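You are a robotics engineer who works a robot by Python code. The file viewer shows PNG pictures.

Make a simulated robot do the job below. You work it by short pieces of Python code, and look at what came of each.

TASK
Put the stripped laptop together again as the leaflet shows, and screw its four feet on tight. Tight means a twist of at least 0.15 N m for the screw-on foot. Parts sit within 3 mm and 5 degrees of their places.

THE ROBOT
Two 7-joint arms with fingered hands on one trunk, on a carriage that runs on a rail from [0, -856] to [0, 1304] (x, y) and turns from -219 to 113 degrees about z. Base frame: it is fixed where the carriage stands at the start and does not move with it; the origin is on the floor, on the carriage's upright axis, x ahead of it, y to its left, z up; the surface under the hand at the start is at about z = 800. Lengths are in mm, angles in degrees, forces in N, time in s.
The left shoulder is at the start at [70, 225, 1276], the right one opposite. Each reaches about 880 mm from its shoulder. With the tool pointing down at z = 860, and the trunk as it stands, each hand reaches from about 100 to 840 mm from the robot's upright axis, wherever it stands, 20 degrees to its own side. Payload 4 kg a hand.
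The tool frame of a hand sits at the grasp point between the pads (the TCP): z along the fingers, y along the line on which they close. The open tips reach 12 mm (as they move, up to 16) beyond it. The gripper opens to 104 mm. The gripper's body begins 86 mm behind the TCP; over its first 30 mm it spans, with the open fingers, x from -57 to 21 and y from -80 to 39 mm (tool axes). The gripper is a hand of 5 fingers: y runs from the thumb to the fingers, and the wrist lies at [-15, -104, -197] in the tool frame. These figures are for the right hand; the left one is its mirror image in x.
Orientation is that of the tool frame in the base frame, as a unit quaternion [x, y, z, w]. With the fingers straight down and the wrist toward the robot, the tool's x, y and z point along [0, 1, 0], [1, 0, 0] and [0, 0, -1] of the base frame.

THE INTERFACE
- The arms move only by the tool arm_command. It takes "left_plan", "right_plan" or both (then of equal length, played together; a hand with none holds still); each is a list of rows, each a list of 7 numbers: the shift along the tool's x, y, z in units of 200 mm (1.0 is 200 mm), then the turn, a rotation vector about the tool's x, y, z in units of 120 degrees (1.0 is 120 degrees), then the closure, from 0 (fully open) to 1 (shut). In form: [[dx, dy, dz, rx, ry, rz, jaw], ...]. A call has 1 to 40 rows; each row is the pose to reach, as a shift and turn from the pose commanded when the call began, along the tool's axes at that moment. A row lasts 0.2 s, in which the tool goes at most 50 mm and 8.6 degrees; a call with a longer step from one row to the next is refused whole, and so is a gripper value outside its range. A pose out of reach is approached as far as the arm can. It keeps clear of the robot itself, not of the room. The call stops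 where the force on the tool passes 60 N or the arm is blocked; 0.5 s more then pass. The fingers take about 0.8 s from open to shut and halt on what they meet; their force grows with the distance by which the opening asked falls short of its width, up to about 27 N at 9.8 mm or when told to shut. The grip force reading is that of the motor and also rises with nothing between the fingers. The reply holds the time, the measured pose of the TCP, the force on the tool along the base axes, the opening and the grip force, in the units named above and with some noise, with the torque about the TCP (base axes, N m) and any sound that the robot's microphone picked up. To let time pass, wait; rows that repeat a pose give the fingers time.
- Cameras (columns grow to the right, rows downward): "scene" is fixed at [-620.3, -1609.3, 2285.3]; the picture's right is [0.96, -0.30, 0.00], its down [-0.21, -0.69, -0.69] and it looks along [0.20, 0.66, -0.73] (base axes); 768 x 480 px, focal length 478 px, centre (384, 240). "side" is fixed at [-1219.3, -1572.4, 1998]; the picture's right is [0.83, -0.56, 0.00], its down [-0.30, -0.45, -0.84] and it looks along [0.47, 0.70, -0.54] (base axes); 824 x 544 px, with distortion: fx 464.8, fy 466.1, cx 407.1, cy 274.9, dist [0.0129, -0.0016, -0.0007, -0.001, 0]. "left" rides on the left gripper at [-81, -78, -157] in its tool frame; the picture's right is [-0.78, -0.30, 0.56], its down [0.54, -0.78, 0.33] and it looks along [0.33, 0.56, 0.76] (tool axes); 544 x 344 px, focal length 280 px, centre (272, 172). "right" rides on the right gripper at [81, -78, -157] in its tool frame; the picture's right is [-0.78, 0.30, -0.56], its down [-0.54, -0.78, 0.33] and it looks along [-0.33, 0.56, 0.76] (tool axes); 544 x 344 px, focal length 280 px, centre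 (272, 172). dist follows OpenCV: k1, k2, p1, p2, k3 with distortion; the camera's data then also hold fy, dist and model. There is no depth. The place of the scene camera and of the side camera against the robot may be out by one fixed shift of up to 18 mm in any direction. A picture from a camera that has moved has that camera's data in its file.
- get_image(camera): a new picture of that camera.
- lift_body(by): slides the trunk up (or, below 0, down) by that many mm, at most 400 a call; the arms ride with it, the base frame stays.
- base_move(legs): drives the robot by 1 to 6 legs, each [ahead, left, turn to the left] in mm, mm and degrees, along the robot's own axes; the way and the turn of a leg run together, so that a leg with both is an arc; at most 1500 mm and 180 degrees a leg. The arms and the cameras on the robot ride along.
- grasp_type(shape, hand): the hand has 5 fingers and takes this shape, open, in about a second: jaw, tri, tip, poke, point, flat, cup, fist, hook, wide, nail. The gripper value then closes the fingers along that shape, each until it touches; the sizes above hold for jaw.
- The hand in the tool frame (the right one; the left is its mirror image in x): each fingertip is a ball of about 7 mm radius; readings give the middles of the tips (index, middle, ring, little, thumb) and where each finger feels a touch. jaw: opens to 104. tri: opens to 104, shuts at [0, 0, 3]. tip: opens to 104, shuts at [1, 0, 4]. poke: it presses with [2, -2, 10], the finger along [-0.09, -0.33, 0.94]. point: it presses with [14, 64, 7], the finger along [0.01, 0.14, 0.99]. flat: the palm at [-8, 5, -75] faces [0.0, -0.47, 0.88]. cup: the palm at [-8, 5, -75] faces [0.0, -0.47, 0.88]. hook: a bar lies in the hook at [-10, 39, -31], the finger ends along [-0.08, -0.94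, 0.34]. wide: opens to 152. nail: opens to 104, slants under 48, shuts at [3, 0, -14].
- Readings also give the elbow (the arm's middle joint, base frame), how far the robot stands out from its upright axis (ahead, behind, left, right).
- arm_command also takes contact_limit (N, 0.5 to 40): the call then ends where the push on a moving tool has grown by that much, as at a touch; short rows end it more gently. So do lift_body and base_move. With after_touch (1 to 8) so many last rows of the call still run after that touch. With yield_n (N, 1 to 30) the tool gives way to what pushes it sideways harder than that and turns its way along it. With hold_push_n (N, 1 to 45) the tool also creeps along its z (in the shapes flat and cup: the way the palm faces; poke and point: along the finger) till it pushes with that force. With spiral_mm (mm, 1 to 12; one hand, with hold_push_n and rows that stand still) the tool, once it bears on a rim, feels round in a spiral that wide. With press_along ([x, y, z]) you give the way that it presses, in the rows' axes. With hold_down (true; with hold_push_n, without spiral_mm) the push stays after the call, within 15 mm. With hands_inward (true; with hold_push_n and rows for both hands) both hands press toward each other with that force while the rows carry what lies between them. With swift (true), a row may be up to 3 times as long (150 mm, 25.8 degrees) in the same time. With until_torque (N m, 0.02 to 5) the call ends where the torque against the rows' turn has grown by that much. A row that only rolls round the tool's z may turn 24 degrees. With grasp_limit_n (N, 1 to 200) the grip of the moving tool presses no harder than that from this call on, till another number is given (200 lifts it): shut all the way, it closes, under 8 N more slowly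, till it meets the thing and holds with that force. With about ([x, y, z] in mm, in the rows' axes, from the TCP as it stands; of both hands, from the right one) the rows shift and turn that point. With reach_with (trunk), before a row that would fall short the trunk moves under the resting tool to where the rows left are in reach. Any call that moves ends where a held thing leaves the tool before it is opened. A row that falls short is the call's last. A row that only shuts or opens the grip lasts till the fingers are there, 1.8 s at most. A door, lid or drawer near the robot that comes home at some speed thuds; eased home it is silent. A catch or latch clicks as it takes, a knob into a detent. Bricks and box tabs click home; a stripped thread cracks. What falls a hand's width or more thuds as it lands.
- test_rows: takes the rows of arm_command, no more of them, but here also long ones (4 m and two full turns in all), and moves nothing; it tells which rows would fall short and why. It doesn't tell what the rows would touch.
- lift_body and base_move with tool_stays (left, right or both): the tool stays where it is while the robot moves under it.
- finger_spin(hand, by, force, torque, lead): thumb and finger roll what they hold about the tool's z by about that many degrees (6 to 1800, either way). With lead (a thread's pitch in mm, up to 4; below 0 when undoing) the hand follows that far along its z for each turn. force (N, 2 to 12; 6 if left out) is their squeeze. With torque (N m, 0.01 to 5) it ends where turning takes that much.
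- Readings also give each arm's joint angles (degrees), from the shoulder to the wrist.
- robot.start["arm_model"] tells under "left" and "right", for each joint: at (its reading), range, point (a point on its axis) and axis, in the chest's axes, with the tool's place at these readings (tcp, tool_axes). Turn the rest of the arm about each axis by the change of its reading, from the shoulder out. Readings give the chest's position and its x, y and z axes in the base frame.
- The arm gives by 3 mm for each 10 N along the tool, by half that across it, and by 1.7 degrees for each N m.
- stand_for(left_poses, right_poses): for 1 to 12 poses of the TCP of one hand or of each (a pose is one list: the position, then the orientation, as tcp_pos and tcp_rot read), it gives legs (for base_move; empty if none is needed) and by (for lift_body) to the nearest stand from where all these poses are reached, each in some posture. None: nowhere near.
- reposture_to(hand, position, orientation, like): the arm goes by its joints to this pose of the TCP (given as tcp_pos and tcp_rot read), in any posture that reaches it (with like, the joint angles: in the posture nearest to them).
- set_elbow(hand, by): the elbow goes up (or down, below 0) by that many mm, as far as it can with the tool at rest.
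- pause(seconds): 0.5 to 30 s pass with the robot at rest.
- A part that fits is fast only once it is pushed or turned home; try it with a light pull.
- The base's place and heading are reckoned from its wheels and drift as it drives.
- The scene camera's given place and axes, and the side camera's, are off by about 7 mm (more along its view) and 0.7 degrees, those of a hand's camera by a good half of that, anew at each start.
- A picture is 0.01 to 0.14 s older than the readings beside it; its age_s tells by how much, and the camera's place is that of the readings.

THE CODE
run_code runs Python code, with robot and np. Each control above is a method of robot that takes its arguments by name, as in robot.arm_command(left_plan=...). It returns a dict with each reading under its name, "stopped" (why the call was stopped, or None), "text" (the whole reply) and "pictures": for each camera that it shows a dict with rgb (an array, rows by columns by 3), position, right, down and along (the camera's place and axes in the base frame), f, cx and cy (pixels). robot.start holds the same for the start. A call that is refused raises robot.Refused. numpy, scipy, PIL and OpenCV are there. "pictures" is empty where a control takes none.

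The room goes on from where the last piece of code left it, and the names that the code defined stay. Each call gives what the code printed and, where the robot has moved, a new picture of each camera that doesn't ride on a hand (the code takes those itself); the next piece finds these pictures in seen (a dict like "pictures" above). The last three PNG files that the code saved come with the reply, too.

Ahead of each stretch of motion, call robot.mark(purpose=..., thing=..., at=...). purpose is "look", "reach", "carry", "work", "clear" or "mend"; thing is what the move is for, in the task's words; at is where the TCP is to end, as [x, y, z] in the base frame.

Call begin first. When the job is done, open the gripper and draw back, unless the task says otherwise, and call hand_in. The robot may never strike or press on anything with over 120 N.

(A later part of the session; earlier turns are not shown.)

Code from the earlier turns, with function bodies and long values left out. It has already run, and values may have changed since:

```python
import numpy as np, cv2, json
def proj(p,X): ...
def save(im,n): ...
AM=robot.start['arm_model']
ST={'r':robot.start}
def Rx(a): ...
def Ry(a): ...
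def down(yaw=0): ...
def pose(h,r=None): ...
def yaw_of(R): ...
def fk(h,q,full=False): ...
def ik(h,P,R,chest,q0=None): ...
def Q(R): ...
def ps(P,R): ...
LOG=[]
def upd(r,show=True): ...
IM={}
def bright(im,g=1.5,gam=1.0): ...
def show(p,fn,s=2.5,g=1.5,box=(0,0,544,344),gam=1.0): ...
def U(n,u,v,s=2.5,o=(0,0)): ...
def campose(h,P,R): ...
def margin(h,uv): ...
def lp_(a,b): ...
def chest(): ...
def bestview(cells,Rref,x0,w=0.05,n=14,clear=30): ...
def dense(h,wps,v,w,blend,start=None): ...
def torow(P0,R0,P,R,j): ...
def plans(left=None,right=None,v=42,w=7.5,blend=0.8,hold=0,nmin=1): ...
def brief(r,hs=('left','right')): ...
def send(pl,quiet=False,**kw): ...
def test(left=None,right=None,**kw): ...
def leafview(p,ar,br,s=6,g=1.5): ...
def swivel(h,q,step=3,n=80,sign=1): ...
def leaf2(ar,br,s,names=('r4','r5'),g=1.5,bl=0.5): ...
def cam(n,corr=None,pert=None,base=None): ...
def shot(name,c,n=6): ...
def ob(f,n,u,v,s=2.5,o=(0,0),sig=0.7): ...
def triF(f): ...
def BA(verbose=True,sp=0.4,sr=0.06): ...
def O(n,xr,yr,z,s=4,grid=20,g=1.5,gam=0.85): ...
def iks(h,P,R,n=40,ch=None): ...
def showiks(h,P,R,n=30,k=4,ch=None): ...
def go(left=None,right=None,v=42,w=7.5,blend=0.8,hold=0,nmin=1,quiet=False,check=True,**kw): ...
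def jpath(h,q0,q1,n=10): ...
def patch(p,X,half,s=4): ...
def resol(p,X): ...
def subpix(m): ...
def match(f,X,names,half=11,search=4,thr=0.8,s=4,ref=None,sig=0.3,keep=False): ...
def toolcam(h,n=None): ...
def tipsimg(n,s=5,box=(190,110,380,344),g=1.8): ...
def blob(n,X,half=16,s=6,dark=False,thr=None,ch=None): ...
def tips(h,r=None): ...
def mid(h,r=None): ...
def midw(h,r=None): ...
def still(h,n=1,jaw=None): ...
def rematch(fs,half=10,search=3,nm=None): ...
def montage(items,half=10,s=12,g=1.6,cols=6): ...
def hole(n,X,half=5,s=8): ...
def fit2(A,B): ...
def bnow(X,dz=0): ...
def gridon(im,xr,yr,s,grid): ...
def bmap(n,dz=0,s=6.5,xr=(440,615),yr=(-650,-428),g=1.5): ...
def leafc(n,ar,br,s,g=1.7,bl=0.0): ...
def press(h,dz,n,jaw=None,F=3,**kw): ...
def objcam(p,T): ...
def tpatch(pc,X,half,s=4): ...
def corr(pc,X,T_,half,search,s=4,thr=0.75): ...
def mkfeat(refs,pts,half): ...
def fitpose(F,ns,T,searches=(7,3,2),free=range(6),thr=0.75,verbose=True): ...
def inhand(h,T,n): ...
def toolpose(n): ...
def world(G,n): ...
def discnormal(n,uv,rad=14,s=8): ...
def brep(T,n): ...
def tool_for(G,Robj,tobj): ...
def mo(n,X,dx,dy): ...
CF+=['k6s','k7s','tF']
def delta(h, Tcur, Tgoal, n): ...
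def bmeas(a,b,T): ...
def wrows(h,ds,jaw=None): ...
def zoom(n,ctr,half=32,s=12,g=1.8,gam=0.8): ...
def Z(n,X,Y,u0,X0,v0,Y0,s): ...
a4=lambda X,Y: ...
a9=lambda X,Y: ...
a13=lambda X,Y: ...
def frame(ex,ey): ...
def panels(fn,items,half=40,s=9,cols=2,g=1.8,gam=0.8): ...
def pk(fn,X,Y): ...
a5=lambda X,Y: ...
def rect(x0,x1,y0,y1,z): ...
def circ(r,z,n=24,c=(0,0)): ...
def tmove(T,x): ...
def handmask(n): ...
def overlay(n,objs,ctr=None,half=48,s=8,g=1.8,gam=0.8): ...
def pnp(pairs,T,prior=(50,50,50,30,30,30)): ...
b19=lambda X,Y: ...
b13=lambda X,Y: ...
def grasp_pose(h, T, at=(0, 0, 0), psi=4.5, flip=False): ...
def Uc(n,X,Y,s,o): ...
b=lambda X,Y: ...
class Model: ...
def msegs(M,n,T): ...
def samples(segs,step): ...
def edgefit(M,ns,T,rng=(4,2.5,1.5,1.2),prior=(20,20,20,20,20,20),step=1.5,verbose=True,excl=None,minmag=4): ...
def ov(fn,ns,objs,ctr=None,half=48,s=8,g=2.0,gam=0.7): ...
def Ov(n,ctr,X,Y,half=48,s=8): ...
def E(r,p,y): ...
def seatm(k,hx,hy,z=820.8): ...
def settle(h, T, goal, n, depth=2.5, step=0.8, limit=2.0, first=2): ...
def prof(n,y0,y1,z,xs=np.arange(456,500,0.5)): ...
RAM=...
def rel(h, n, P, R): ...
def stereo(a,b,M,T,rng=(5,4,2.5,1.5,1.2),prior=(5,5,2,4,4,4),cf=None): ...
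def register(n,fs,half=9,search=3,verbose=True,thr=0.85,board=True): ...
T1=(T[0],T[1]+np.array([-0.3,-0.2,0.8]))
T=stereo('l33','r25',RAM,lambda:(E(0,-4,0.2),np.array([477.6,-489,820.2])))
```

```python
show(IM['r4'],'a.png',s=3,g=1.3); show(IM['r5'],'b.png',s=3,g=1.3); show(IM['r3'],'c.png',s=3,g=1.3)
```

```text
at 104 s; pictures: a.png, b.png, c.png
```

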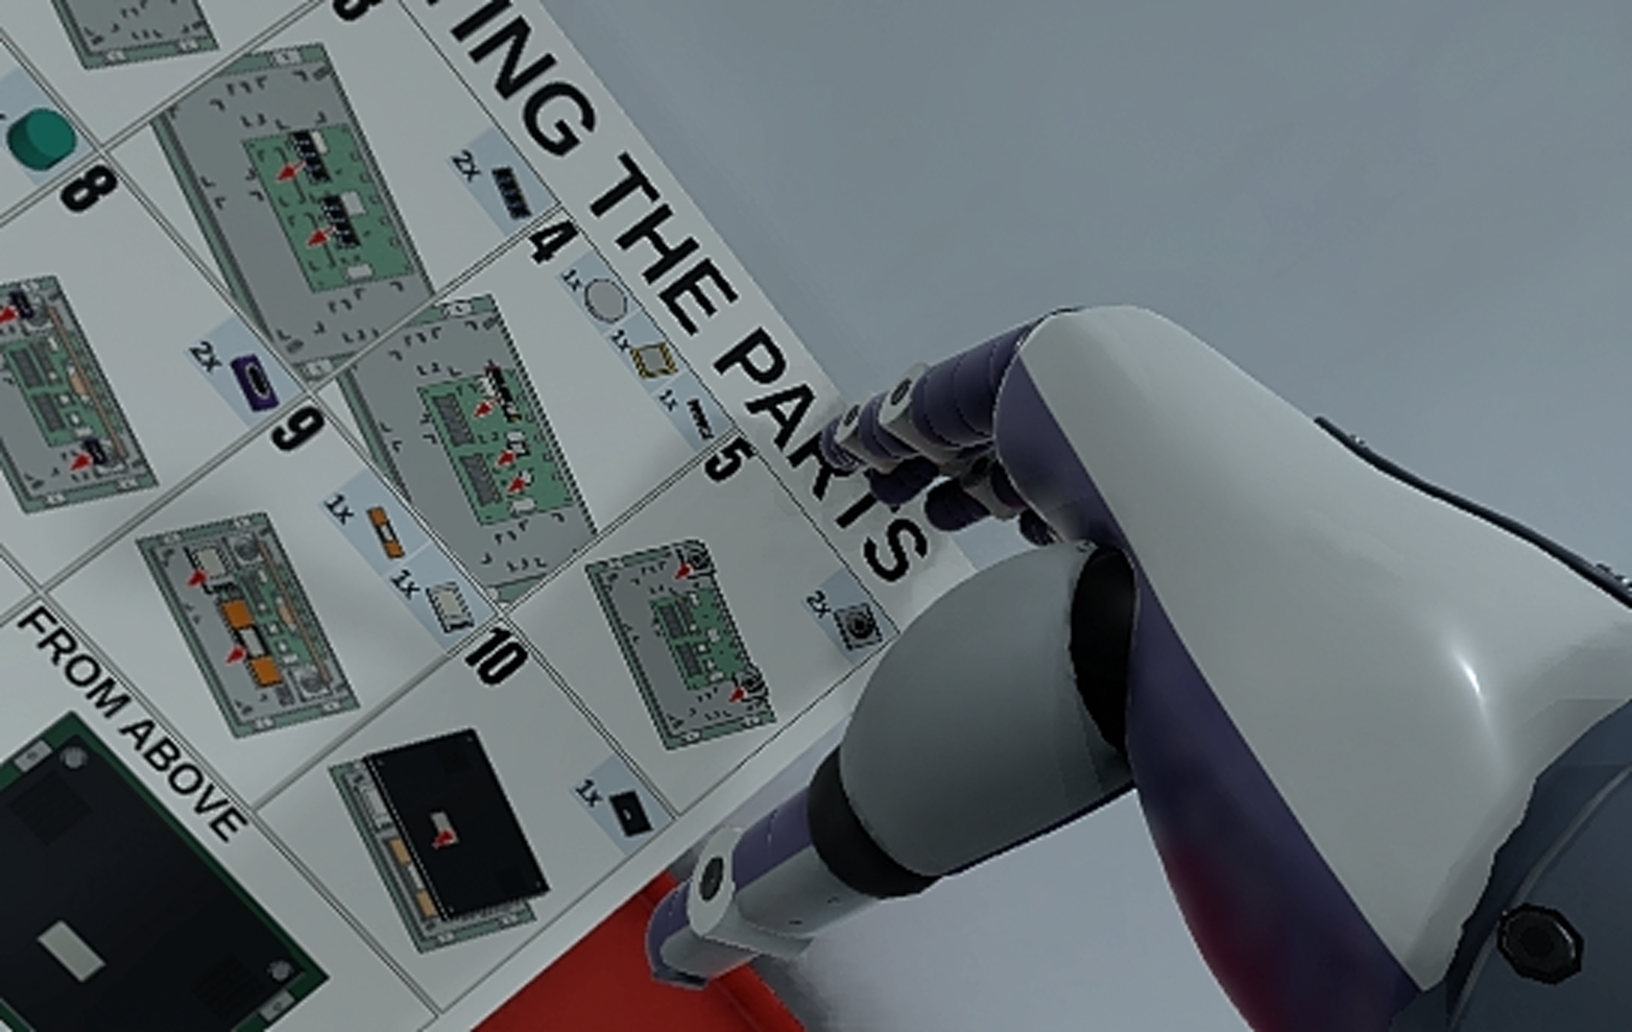

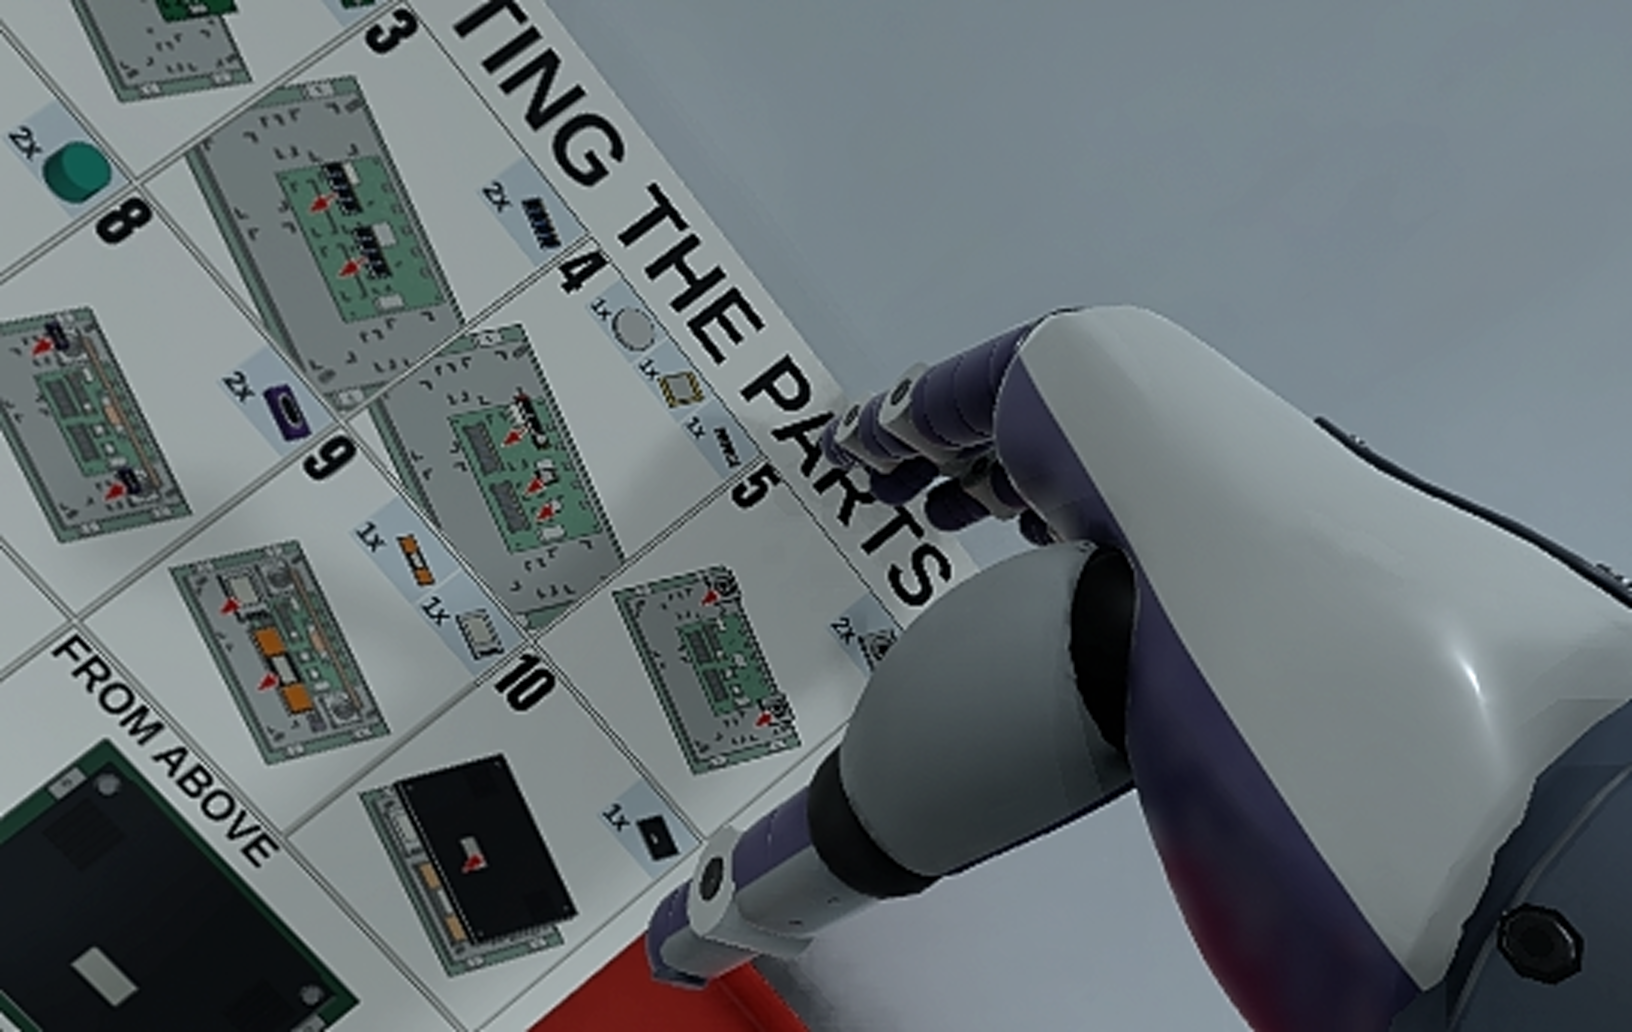

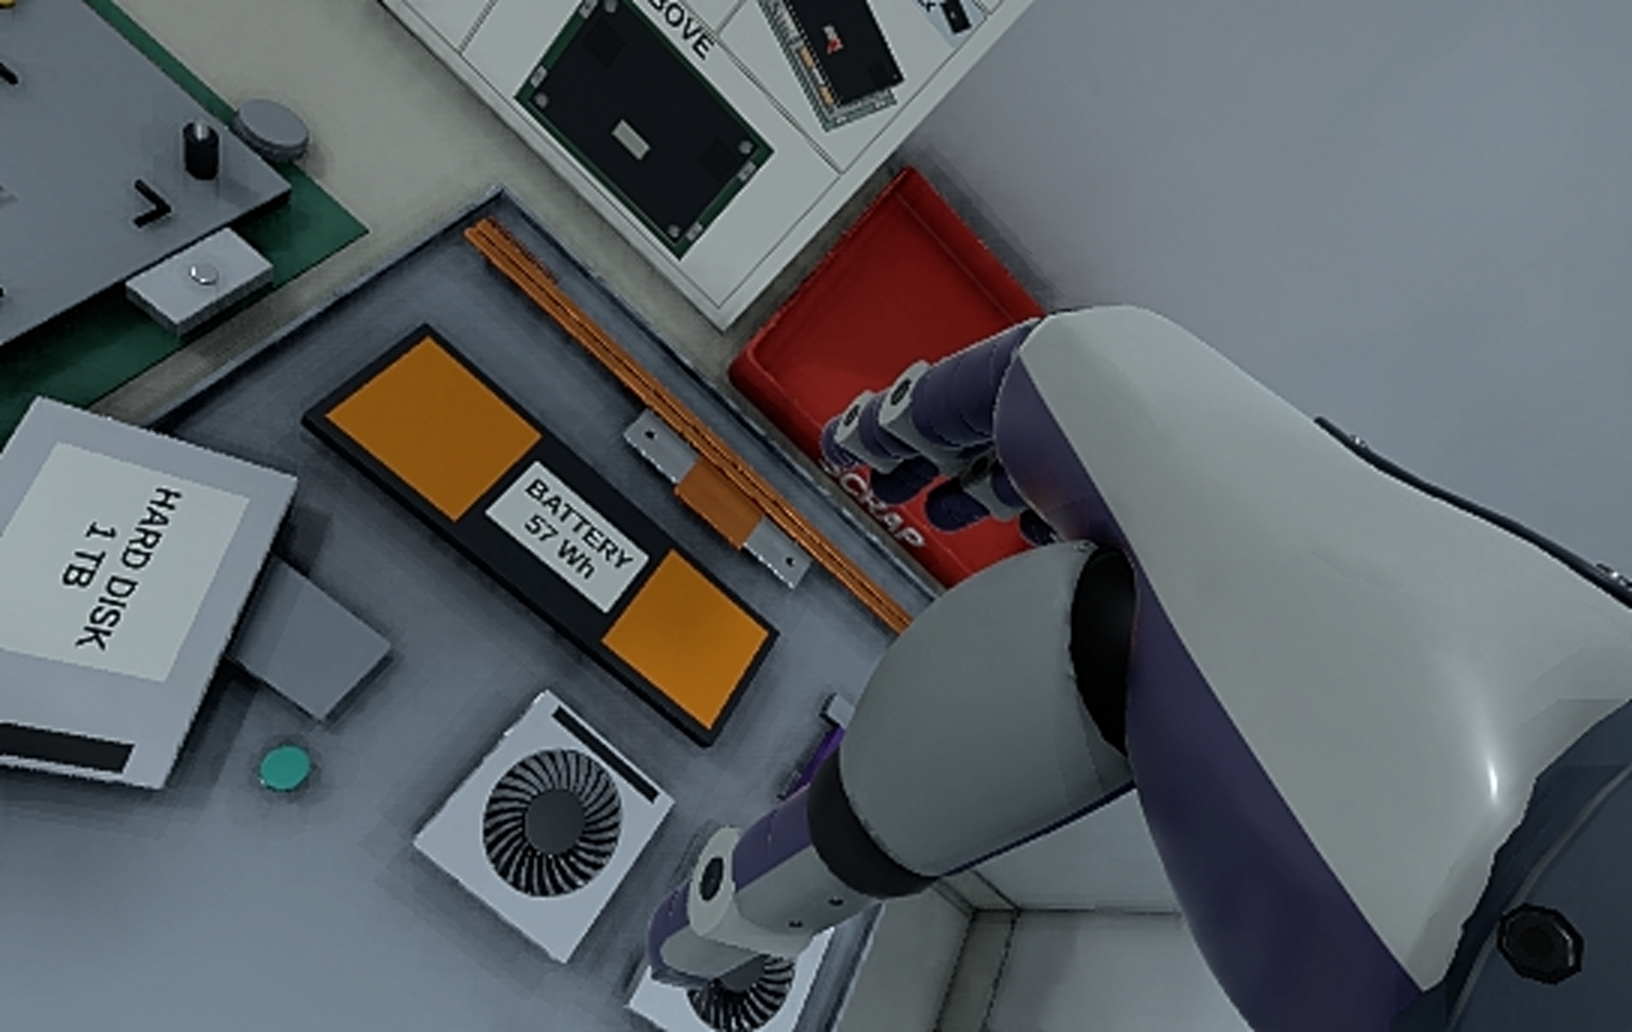

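```python
robot.mark(purpose='work',thing='second RAM stick',at=[479,-487,814])
send(wrows('left',[(0,0,0.7),(0,0,1.4),(0,0,2.1),(0,0,2.1),(0,0,2.1)]),contact_limit=4)
shot('l34','left',4); shot('r26','right',4)
save(np.hstack([zoom('r25',[477.6,-510,820],48,8),zoom('r26',[477.6,-510,820],48,8)]),'a.png')
```

```text
t=104.7 stopped=stopped in row 2 (left hand): the held thing left the tool; the commanded pose is now the measured one
 left [ 475.8 -486.3  814.3] yaw 2.3 tilt 12.9 F [-6.7, 2.3, 1.3] T [-0.07, -0.05, -0.02] gap 10.5 grip 5.9 q [59, 38, -92, 121, 16, -75, 99]
  | left_touch: [-, -, -, -, [1.9, -10.8, -6.9]]
  | right_touch: [[0.4, 9.2, -7.0], -, -, -, [0.8, -10.5, -7.6]]
  | left joints allow a turn about the tool's z of: [360.0, -90.0]
  | stopped in row 2 (left hand): the held thing left the tool; the commanded pose is now the measured one
at 107 s; pictures: scene, side, a.png
```

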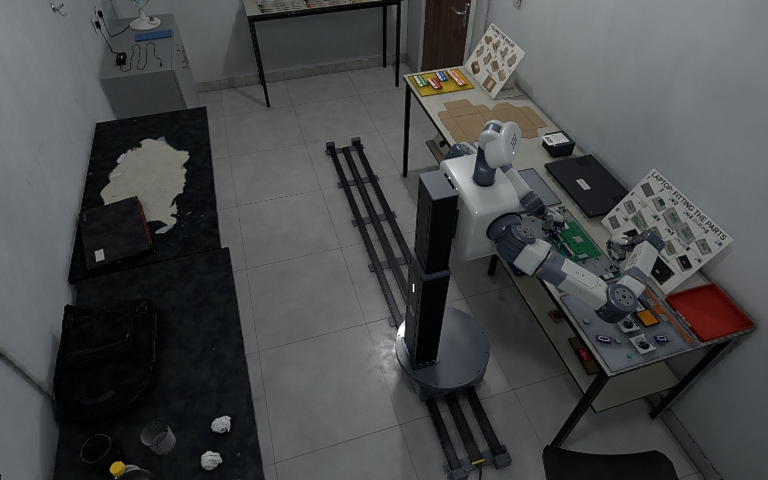

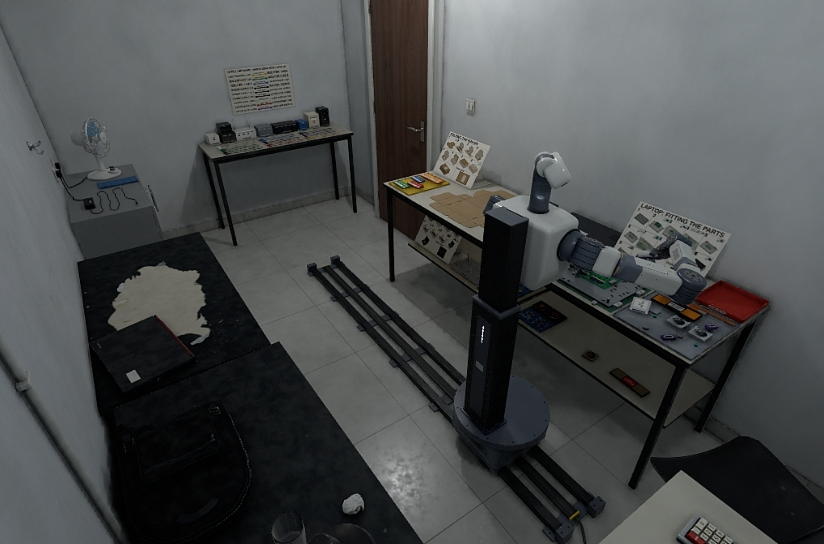

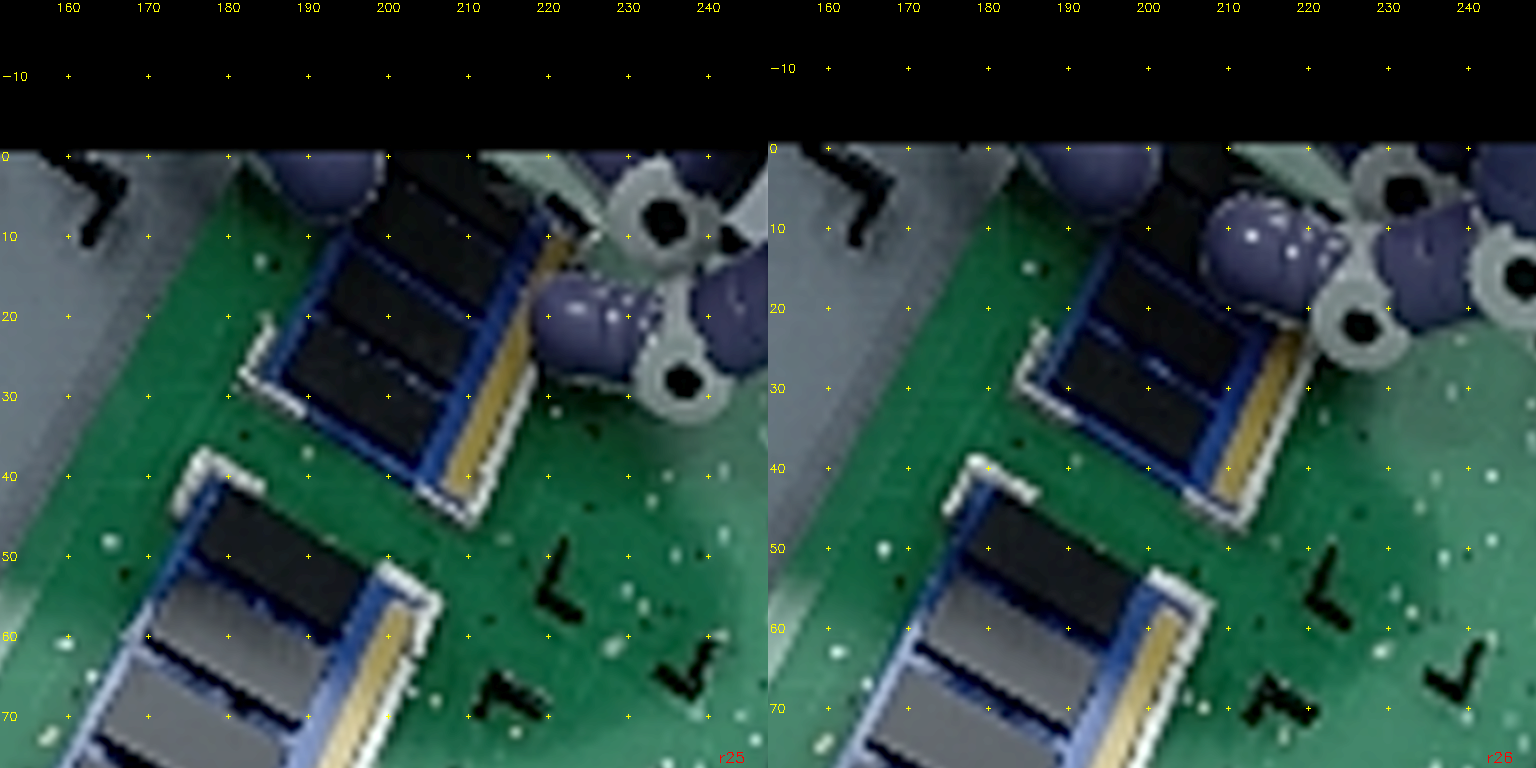

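```python
robot.mark(purpose='clear',thing='second RAM stick',at=[476,-490,826])
send(wrows('left',[(1,0,1.5),(2,0,6)],jaw=[0.78,0.78]),quiet=True)
robot.mark(purpose='reach',thing='first RAM stick',at=[478,-581,821])
R=down(3)
go(left=[([477,-500,835],R,0.8),([477,-565,835],R,0.88),([476.5,-577,822],R,0.88)],v=30)
shot('l35','left',4); shot('r27','right',4); register('l35',CF,thr=0.8); register('r27',CF)
print(ST['r']['left_fingertips'])
save(np.hstack([zoom('l35',[477.6,-579,820],48,8),zoom('r27',[477.6,-545,820],48,8)]),'a.png')
```

```text
t=109.6 stopped=None
 left [ 476.9 -577.7  821.1] yaw 3.1 tilt 0.2 F [-0.2, 0.8, 0.0] T [0.01, -0.06, 0.0] gap 12.8 grip 0.0 q [64, 14, -92, 107, 26, -93, 95]
  | right_touch: [[1.3, 8.6, -7.3], -, -, -, [1.2, -10.6, -5.3]]
  | left joints allow a turn about the tool's z of: [240.0, -90.0]
reg l35 shift [-0.44 -0.08  0.2 ] n 17 inl 15 med 0.36
reg r27 shift [-0.03  0.51 -0.3 ] n 25 inl 24 med 0.23
[[-3.7, 13.5, -14.2], [7.2, -4.5, -46.6], [24.4, -7.5, -56.0], [35.9, -8.0, -62.0], [-1.9, -13.7, -15.0]]
at 110 s; pictures: scene, side, a.png
```

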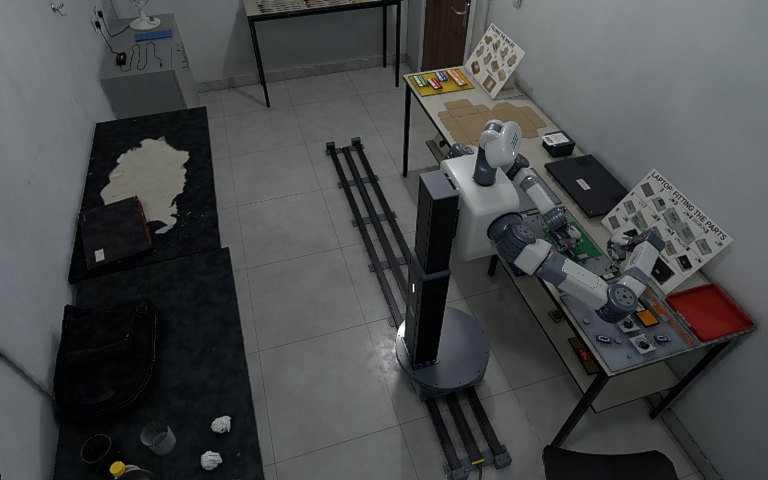

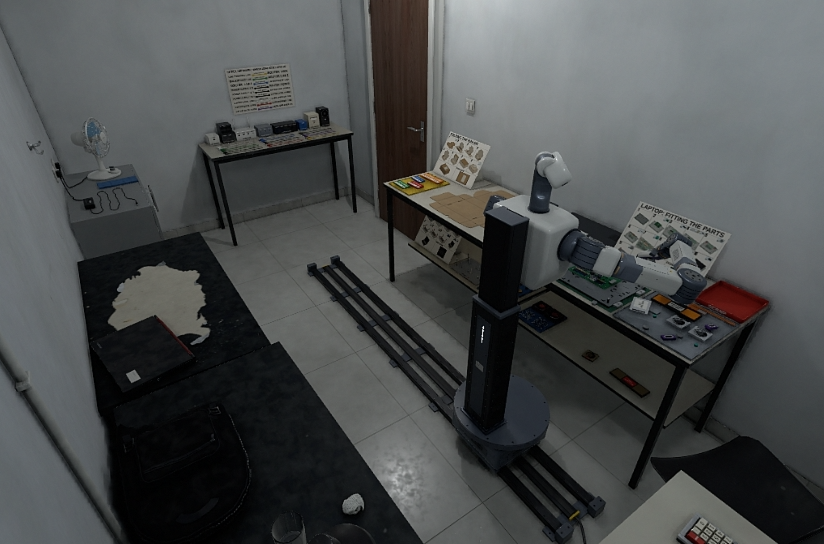

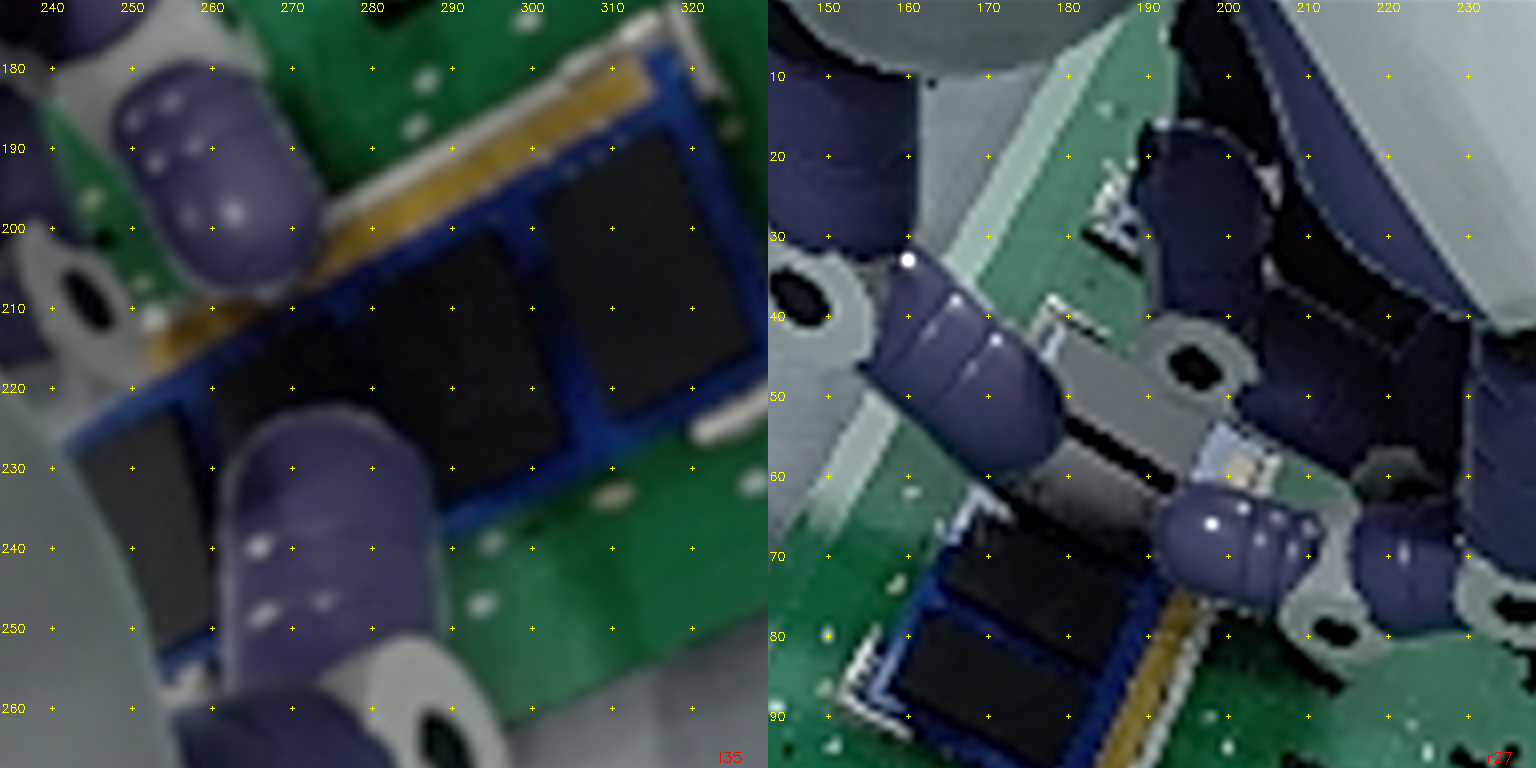

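```python
robot.mark(purpose='work',thing='first RAM stick',at=[476,-578,813])
send(wrows('left',[(-1,0,-2),(-1,0,-4),(-1,0,-5.5),(-1,0,-6.5),(-1,0,-7.5),(-1,0,-8.5),(-1,0,-9.5),(-1,0,-10.5)],jaw=0.96),contact_limit=8)
```

```text
t=111.7 stopped=None
 left [ 477.3 -577.3  813.2] yaw 3.1 tilt 0.1 F [0.6, 0.6, 3.7] T [-0.02, -0.01, 0.02] gap 4.9 grip 0.2 q [64, 14, -93, 106, 26, -92, 96]
  | left_touch: [[-7.3, 13.3, -6.6], -, -, -, -]
  | right_touch: [[0.6, 9.4, -7.0], -, -, -, [1.9, -10.9, -7.1]]
  | left joints allow a turn about the tool's z of: [80.0, -90.0]
  | heard: snap
at 112 s; pictures: scene, side
```

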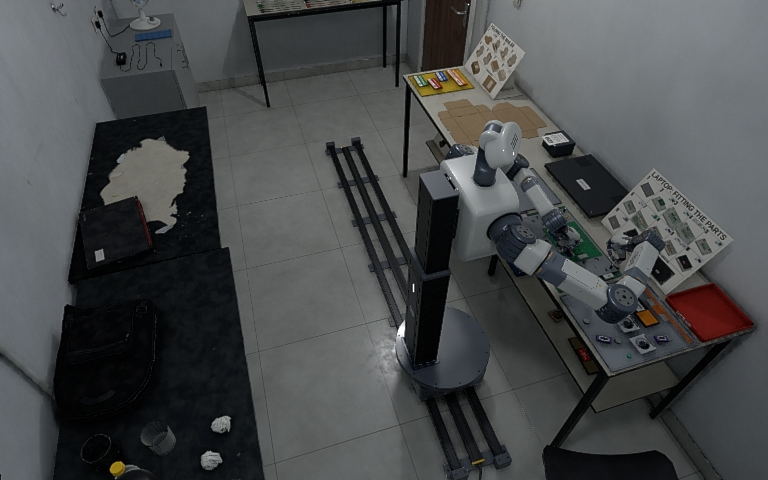

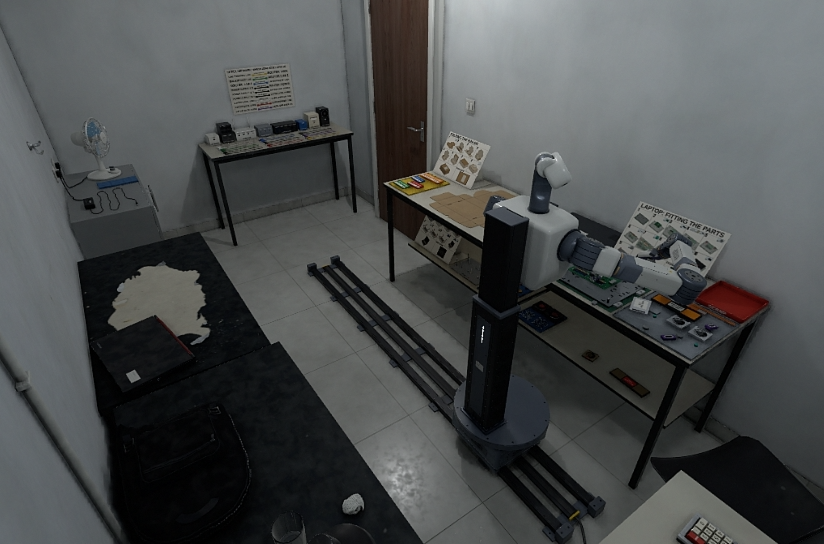

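```python
robot.mark(purpose='work',thing='main board',at=[477,-577,811])
send(wrows('left',[(0,0,-1),(0,0,-2),(0,0,-3),(0,0,-4)]),contact_limit=9)
```

```text
t=112.9 stopped=None
 left [ 476.7 -577.   812. ] yaw 3.1 tilt 0.5 F [0.9, 0.4, 9.2] T [0.0, -0.08, 0.03] gap 6.3 grip 0.1 q [64, 14, -93, 106, 26, -92, 96]
  | left_touch: [[-6.1, 12.6, -8.4], -, -, -, [-2.0, -9.5, -8.4]]
  | right_touch: [[0.9, 9.6, -7.1], -, -, -, [0.6, -11.7, -7.0]]
  | left joints allow a turn about the tool's z of: [80.0, -90.0]
at 113 s; pictures: scene, side
```

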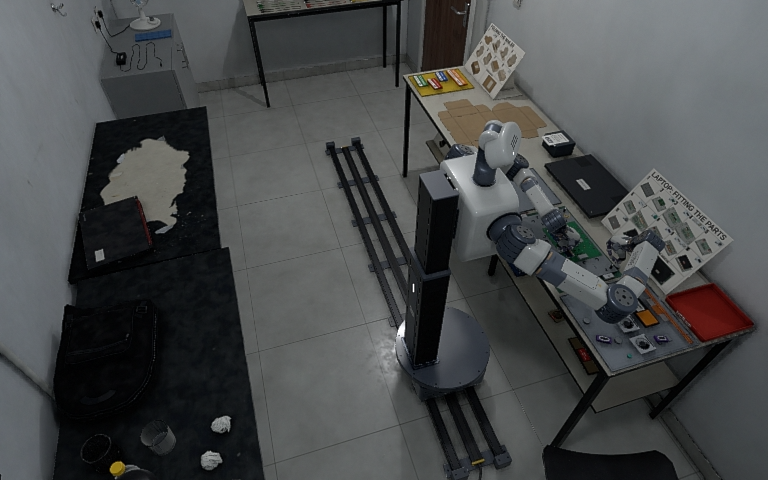

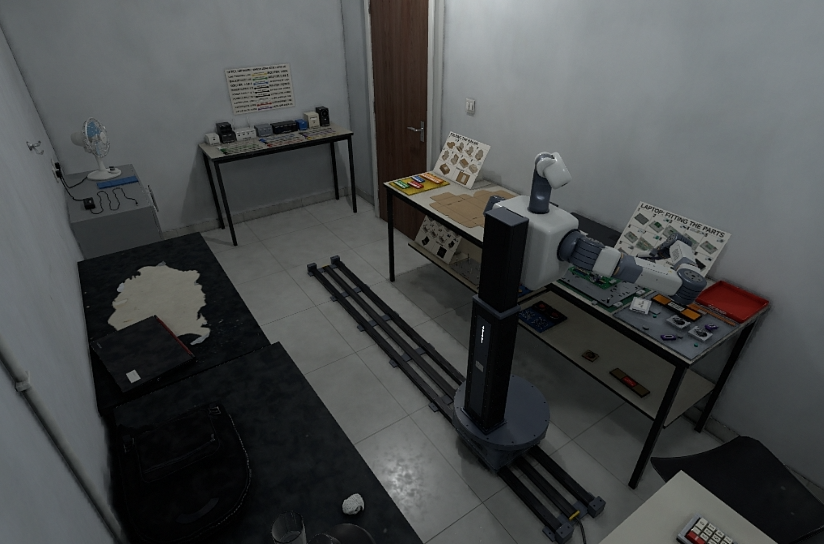

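```python
show(IM['l18'],'a.png',s=3,g=1.8,gam=0.8); show(IM['l17'],'b.png',s=3,g=1.8,gam=0.8)
for n in ['l17','l18','l25','l26a','l26','l3','l5','r6','r7','r11','r12','r15']: 
    P,R=toolpose(n); print(n,P,round(yaw_of(R)),cam(n)['position'],proj(cam(n),np.array([408,-320,812.])),proj(cam(n),np.array([602,-389,816.])))
```

```text
l17 [ 499.73 -398.42  906.55] 5 [ 429.73 -482.67 1063.34] [288.1  375.24] [292.44 157.38]
l18 [ 456.12 -235.21  885.25] 12 [ 396.32 -328.15 1041.36] [454.91 277.42] [445.71  26.13]
l25 [ 474.64 -544.78  863.75] -5 [ 390.96 -614.46 1020.99] [147.24 431.43] [162.73 212.74]
l26a [422.84 -48.25 966.27] -110 [ 375.3    51.24 1122.55] [243.42 127.19] [163.84 189.43]
l26 [420.74 -34.3  819.42] -122 [395.98 110.63 941.75] [191.76 136.53] [121.74 224.69]
l3 [ 488.84 -399.    986.24] 0 [ 411.83 -476.96 1143.  ] [329.6  352.82] [313.37 176.97]
l5 [ 450.33 -205.49  925.85] 147 [ 557.7  -183.42 1082.59] [255.67 317.91] [401.16 641.52]
r6 [ 469.91 -649.38  975.83] 20 [ 370.06 -605.61 1127.37] [-136.14    0.83] [129.94  21.52]
r7 [ 458.21 -543.44  844.  ] 20 [ 359.3  -498.68  995.86] [-82.39 -28.88] [235.81  10.25]
r11 [ 559.44 -723.92  901.14] 80 [ 471.9  -788.21 1052.97] [192.36 -81.28] [297.19  33.54]
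r12 [ 559.57 -724.27  900.75] 80 [ 471.99 -788.32 1052.65] [192.32 -82.23] [297.33  32.86]
r15 [ 559.28 -723.7   900.97] 80 [ 471.68 -787.79 1052.84] [192.25 -81.66] [297.27  33.33]
at 113 s; pictures: a.png, b.png
```

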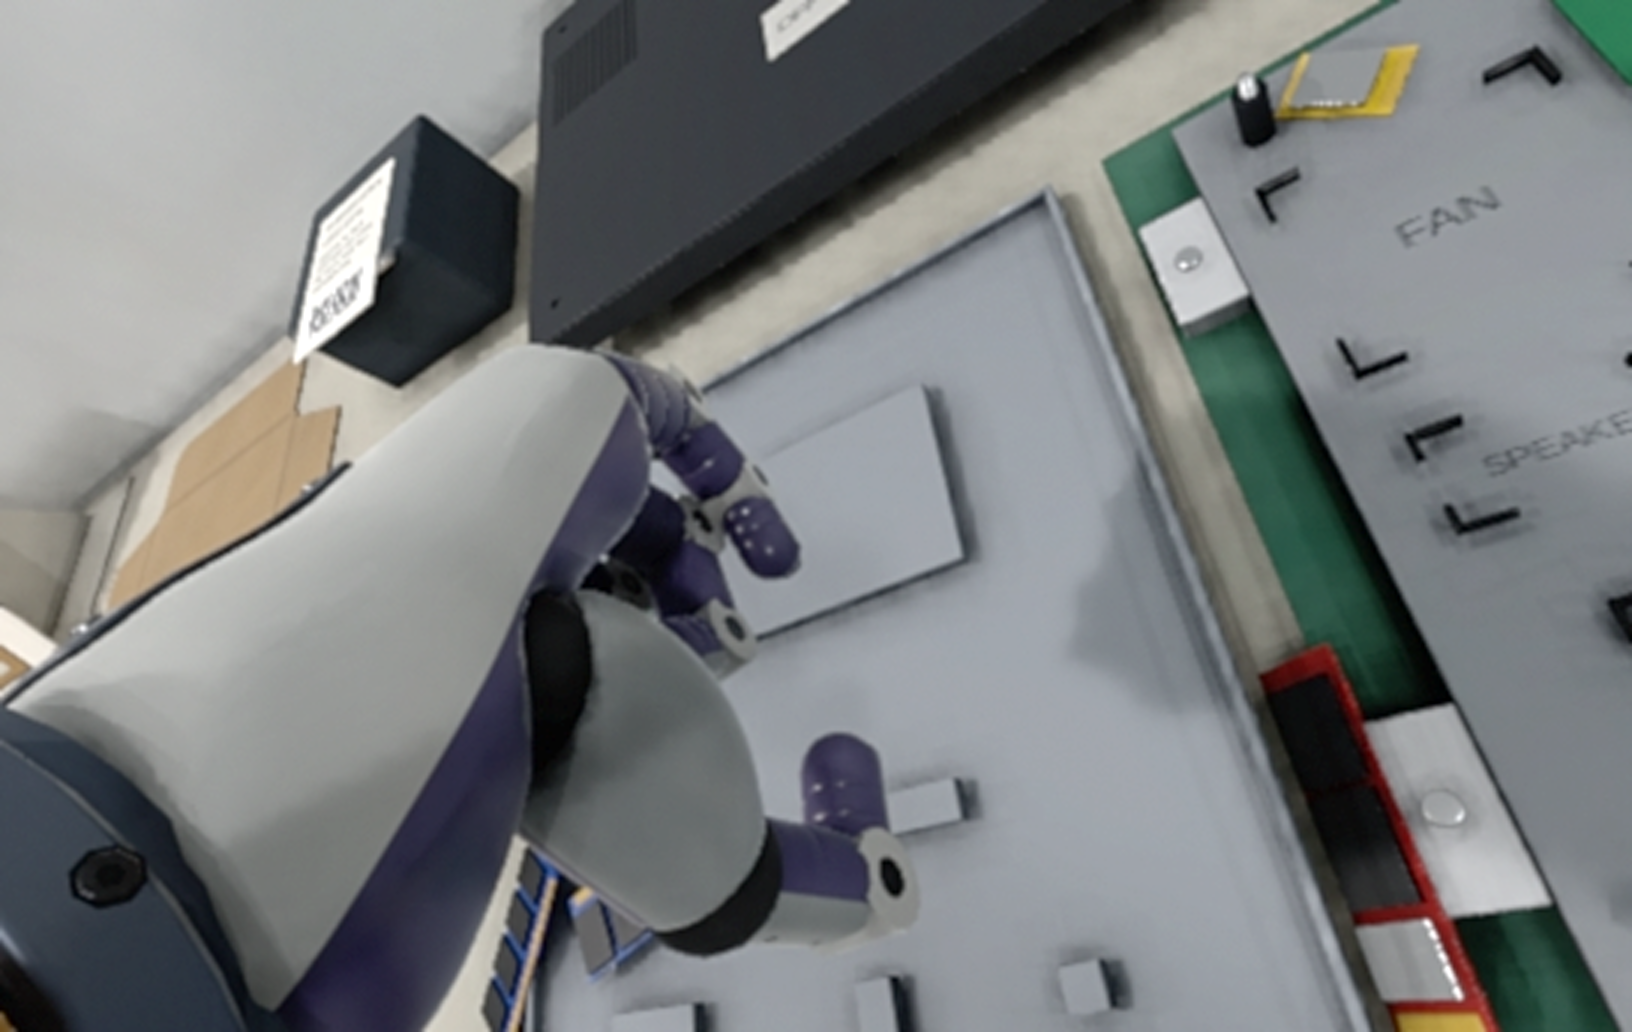

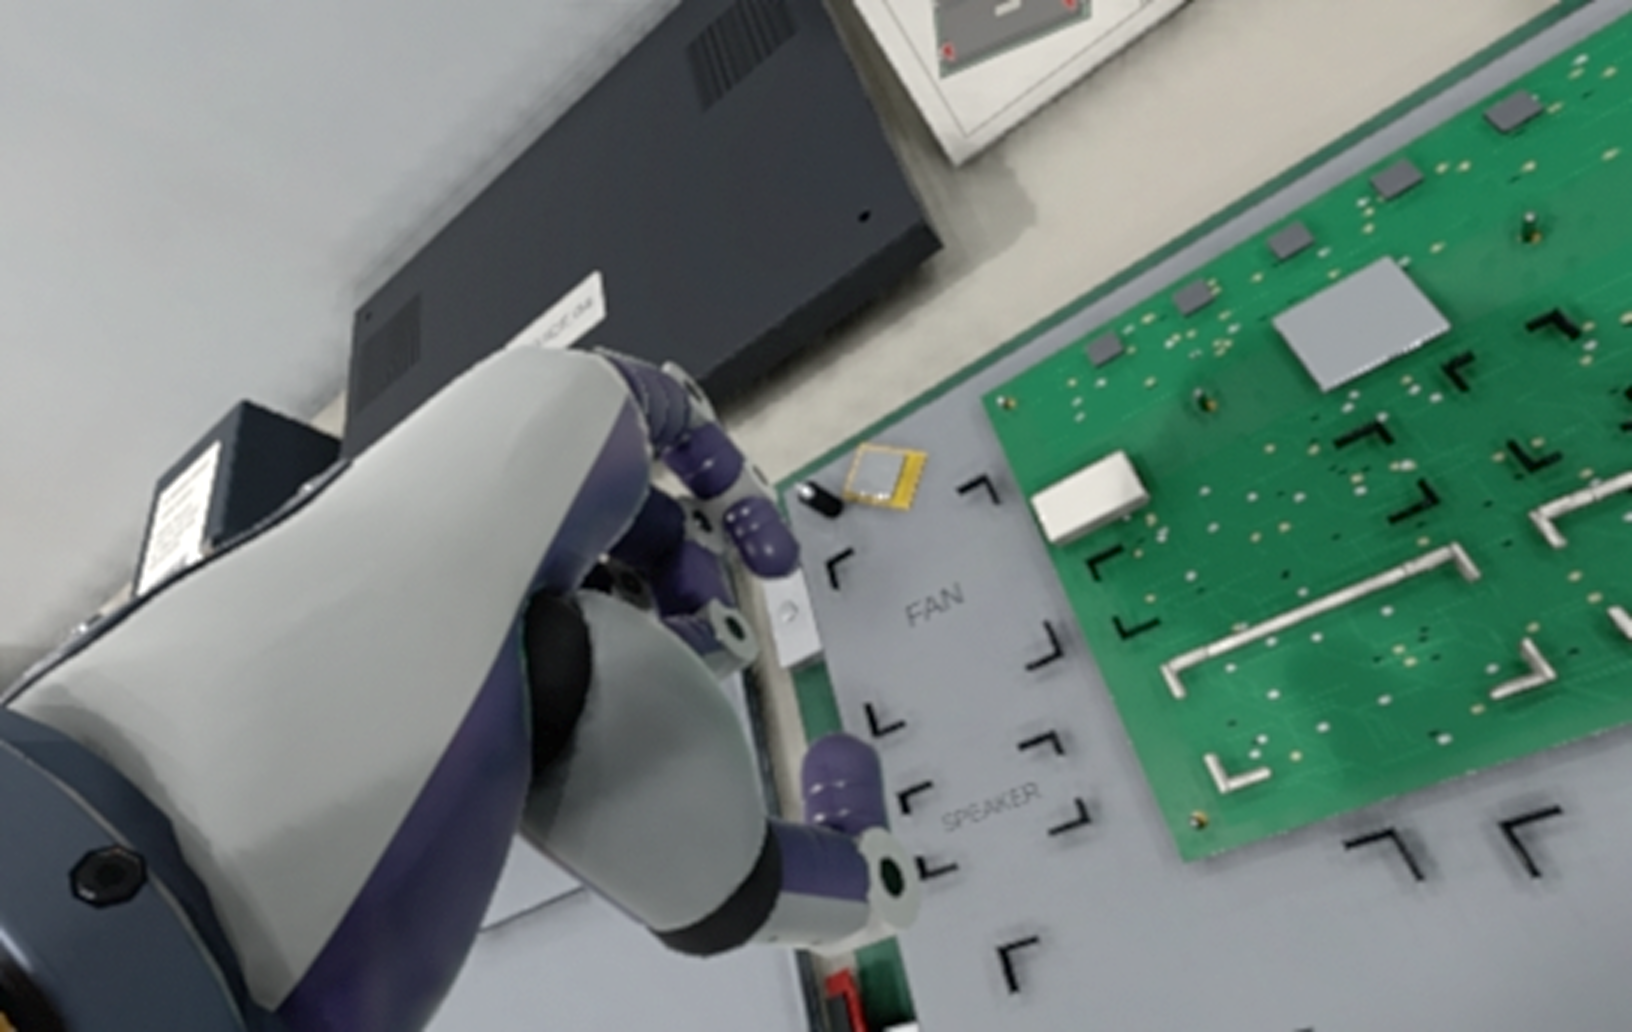

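```python
print(AM['left']['range'],AM['right']['range'])
for h,P,y in [('left',[602,-389,808],-37),('left',[521,-561,812],90),('left',[602,-389,808],143),('left',[521,-561,812],-90),('right',[602,-389,808],-37),('right',[602,-389,808],143),('right',[521,-561,812],90),('right',[521,-601,812],0),('left',[408,-320,805],-90),('left',[519,-487,812],0)]:
    showiks(h,P,down(y),n=14,k=2)
panels('a',[('l17',[602,-389,816]),('l18',[602,-389,816]),('r11',[602,-389,816]),('l3',[602,-389,816])],half=30,s=12)
```

```text
[[-66.0, 170.0], [-23.0, 147.0], [-147.0, 147.0], [2.0, 144.0], [-164.0, 164.0], [-115.0, 115.0], [-172.0, 172.0]] [[-66.0, 170.0], [-23.0, 147.0], [-147.0, 147.0], [2.0, 144.0], [-164.0, 164.0], [-115.0, 115.0], [-172.0, 172.0]]
left [602, -389, 808] yaw -37 10 solutions
   margin 52 [ 61.  44. -78.  92.  60. -46.  15.] elbow [ 300.  -94. 1056.]
   margin 52 [ 55.  42. -70.  92.  58. -50.  11.] elbow [ 292.  -99. 1033.]
left [521, -561, 812] yaw 90 8 solutions
   margin 8 [  93.  -15. -130.   63.  -78.   92.  -17.] elbow [ 395. -418. 1180.]
   margin 0 [  72.   -7.  -94.   63.   63. -115.  160.] elbow [ 389. -373. 1070.]
left [602, -389, 808] yaw 143 4 solutions
   margin 7 [  79.    1. -108.   31.  -84.  108.   -7.] elbow [ 403. -329. 1105.]
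   margin 1 [  73.    1.  -87.   30. -106.  114.   -8.] elbow [ 397. -326. 1081.]
left [521, -561, 812] yaw -90 8 solutions
   margin 40 [ 46.  17. -53.  85.  70. -74. -42.] elbow [ 316. -229.  957.]
   margin 32 [  77.   24. -100.   85.  -77.   43.  140.] elbow [ 379. -192. 1101.]
right [602, -389, 808] yaw -37 8 solutions
   margin 0 [ 68. -23. -90.  39.  34. -89. 104.] elbow [ 355. -613. 1065.]
   margin 0 [ 68. -23. -90.  39.  34. -89. 104.] elbow [ 355. -613. 1065.]
right [602, -389, 808] yaw 143 0 solutions
right [521, -561, 812] yaw 90 9 solutions
   margin 53 [ 63.  30. -79.  88.  91. -56. -42.] elbow [ 343. -919. 1043.]
   margin 52 [ 56.  29. -69.  88.  85. -62. -43.] elbow [ 330. -911. 1012.]
right [521, -601, 812] yaw 0 12 solutions
   margin 34 [ 65.  32. -91. 110.  28. -79.  85.] elbow [ 342. -925. 1049.]
   margin 34 [ 60.  31. -85. 110.  26. -81.  81.] elbow [ 331. -924. 1028.]
left [408, -320, 805] yaw -90 10 solutions
   margin 33 [ 28.  61. -46. 111.  92. -65. -58.] elbow [ 167.  -24. 1027.]
   margin 33 [ 28.  61. -45. 111.  92. -65. -58.] elbow [ 167.  -24. 1026.]
left [519, -487, 812] yaw 0 13 solutions
   margin 33 [ 62.  30. -87. 109.  26. -82.  83.] elbow [ 339. -161. 1033.]
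   margin 29 [ 51.  28. -74. 109.  21. -86.  74.] elbow [ 312. -169.  986.]
at 113 s; pictures: a.png
```

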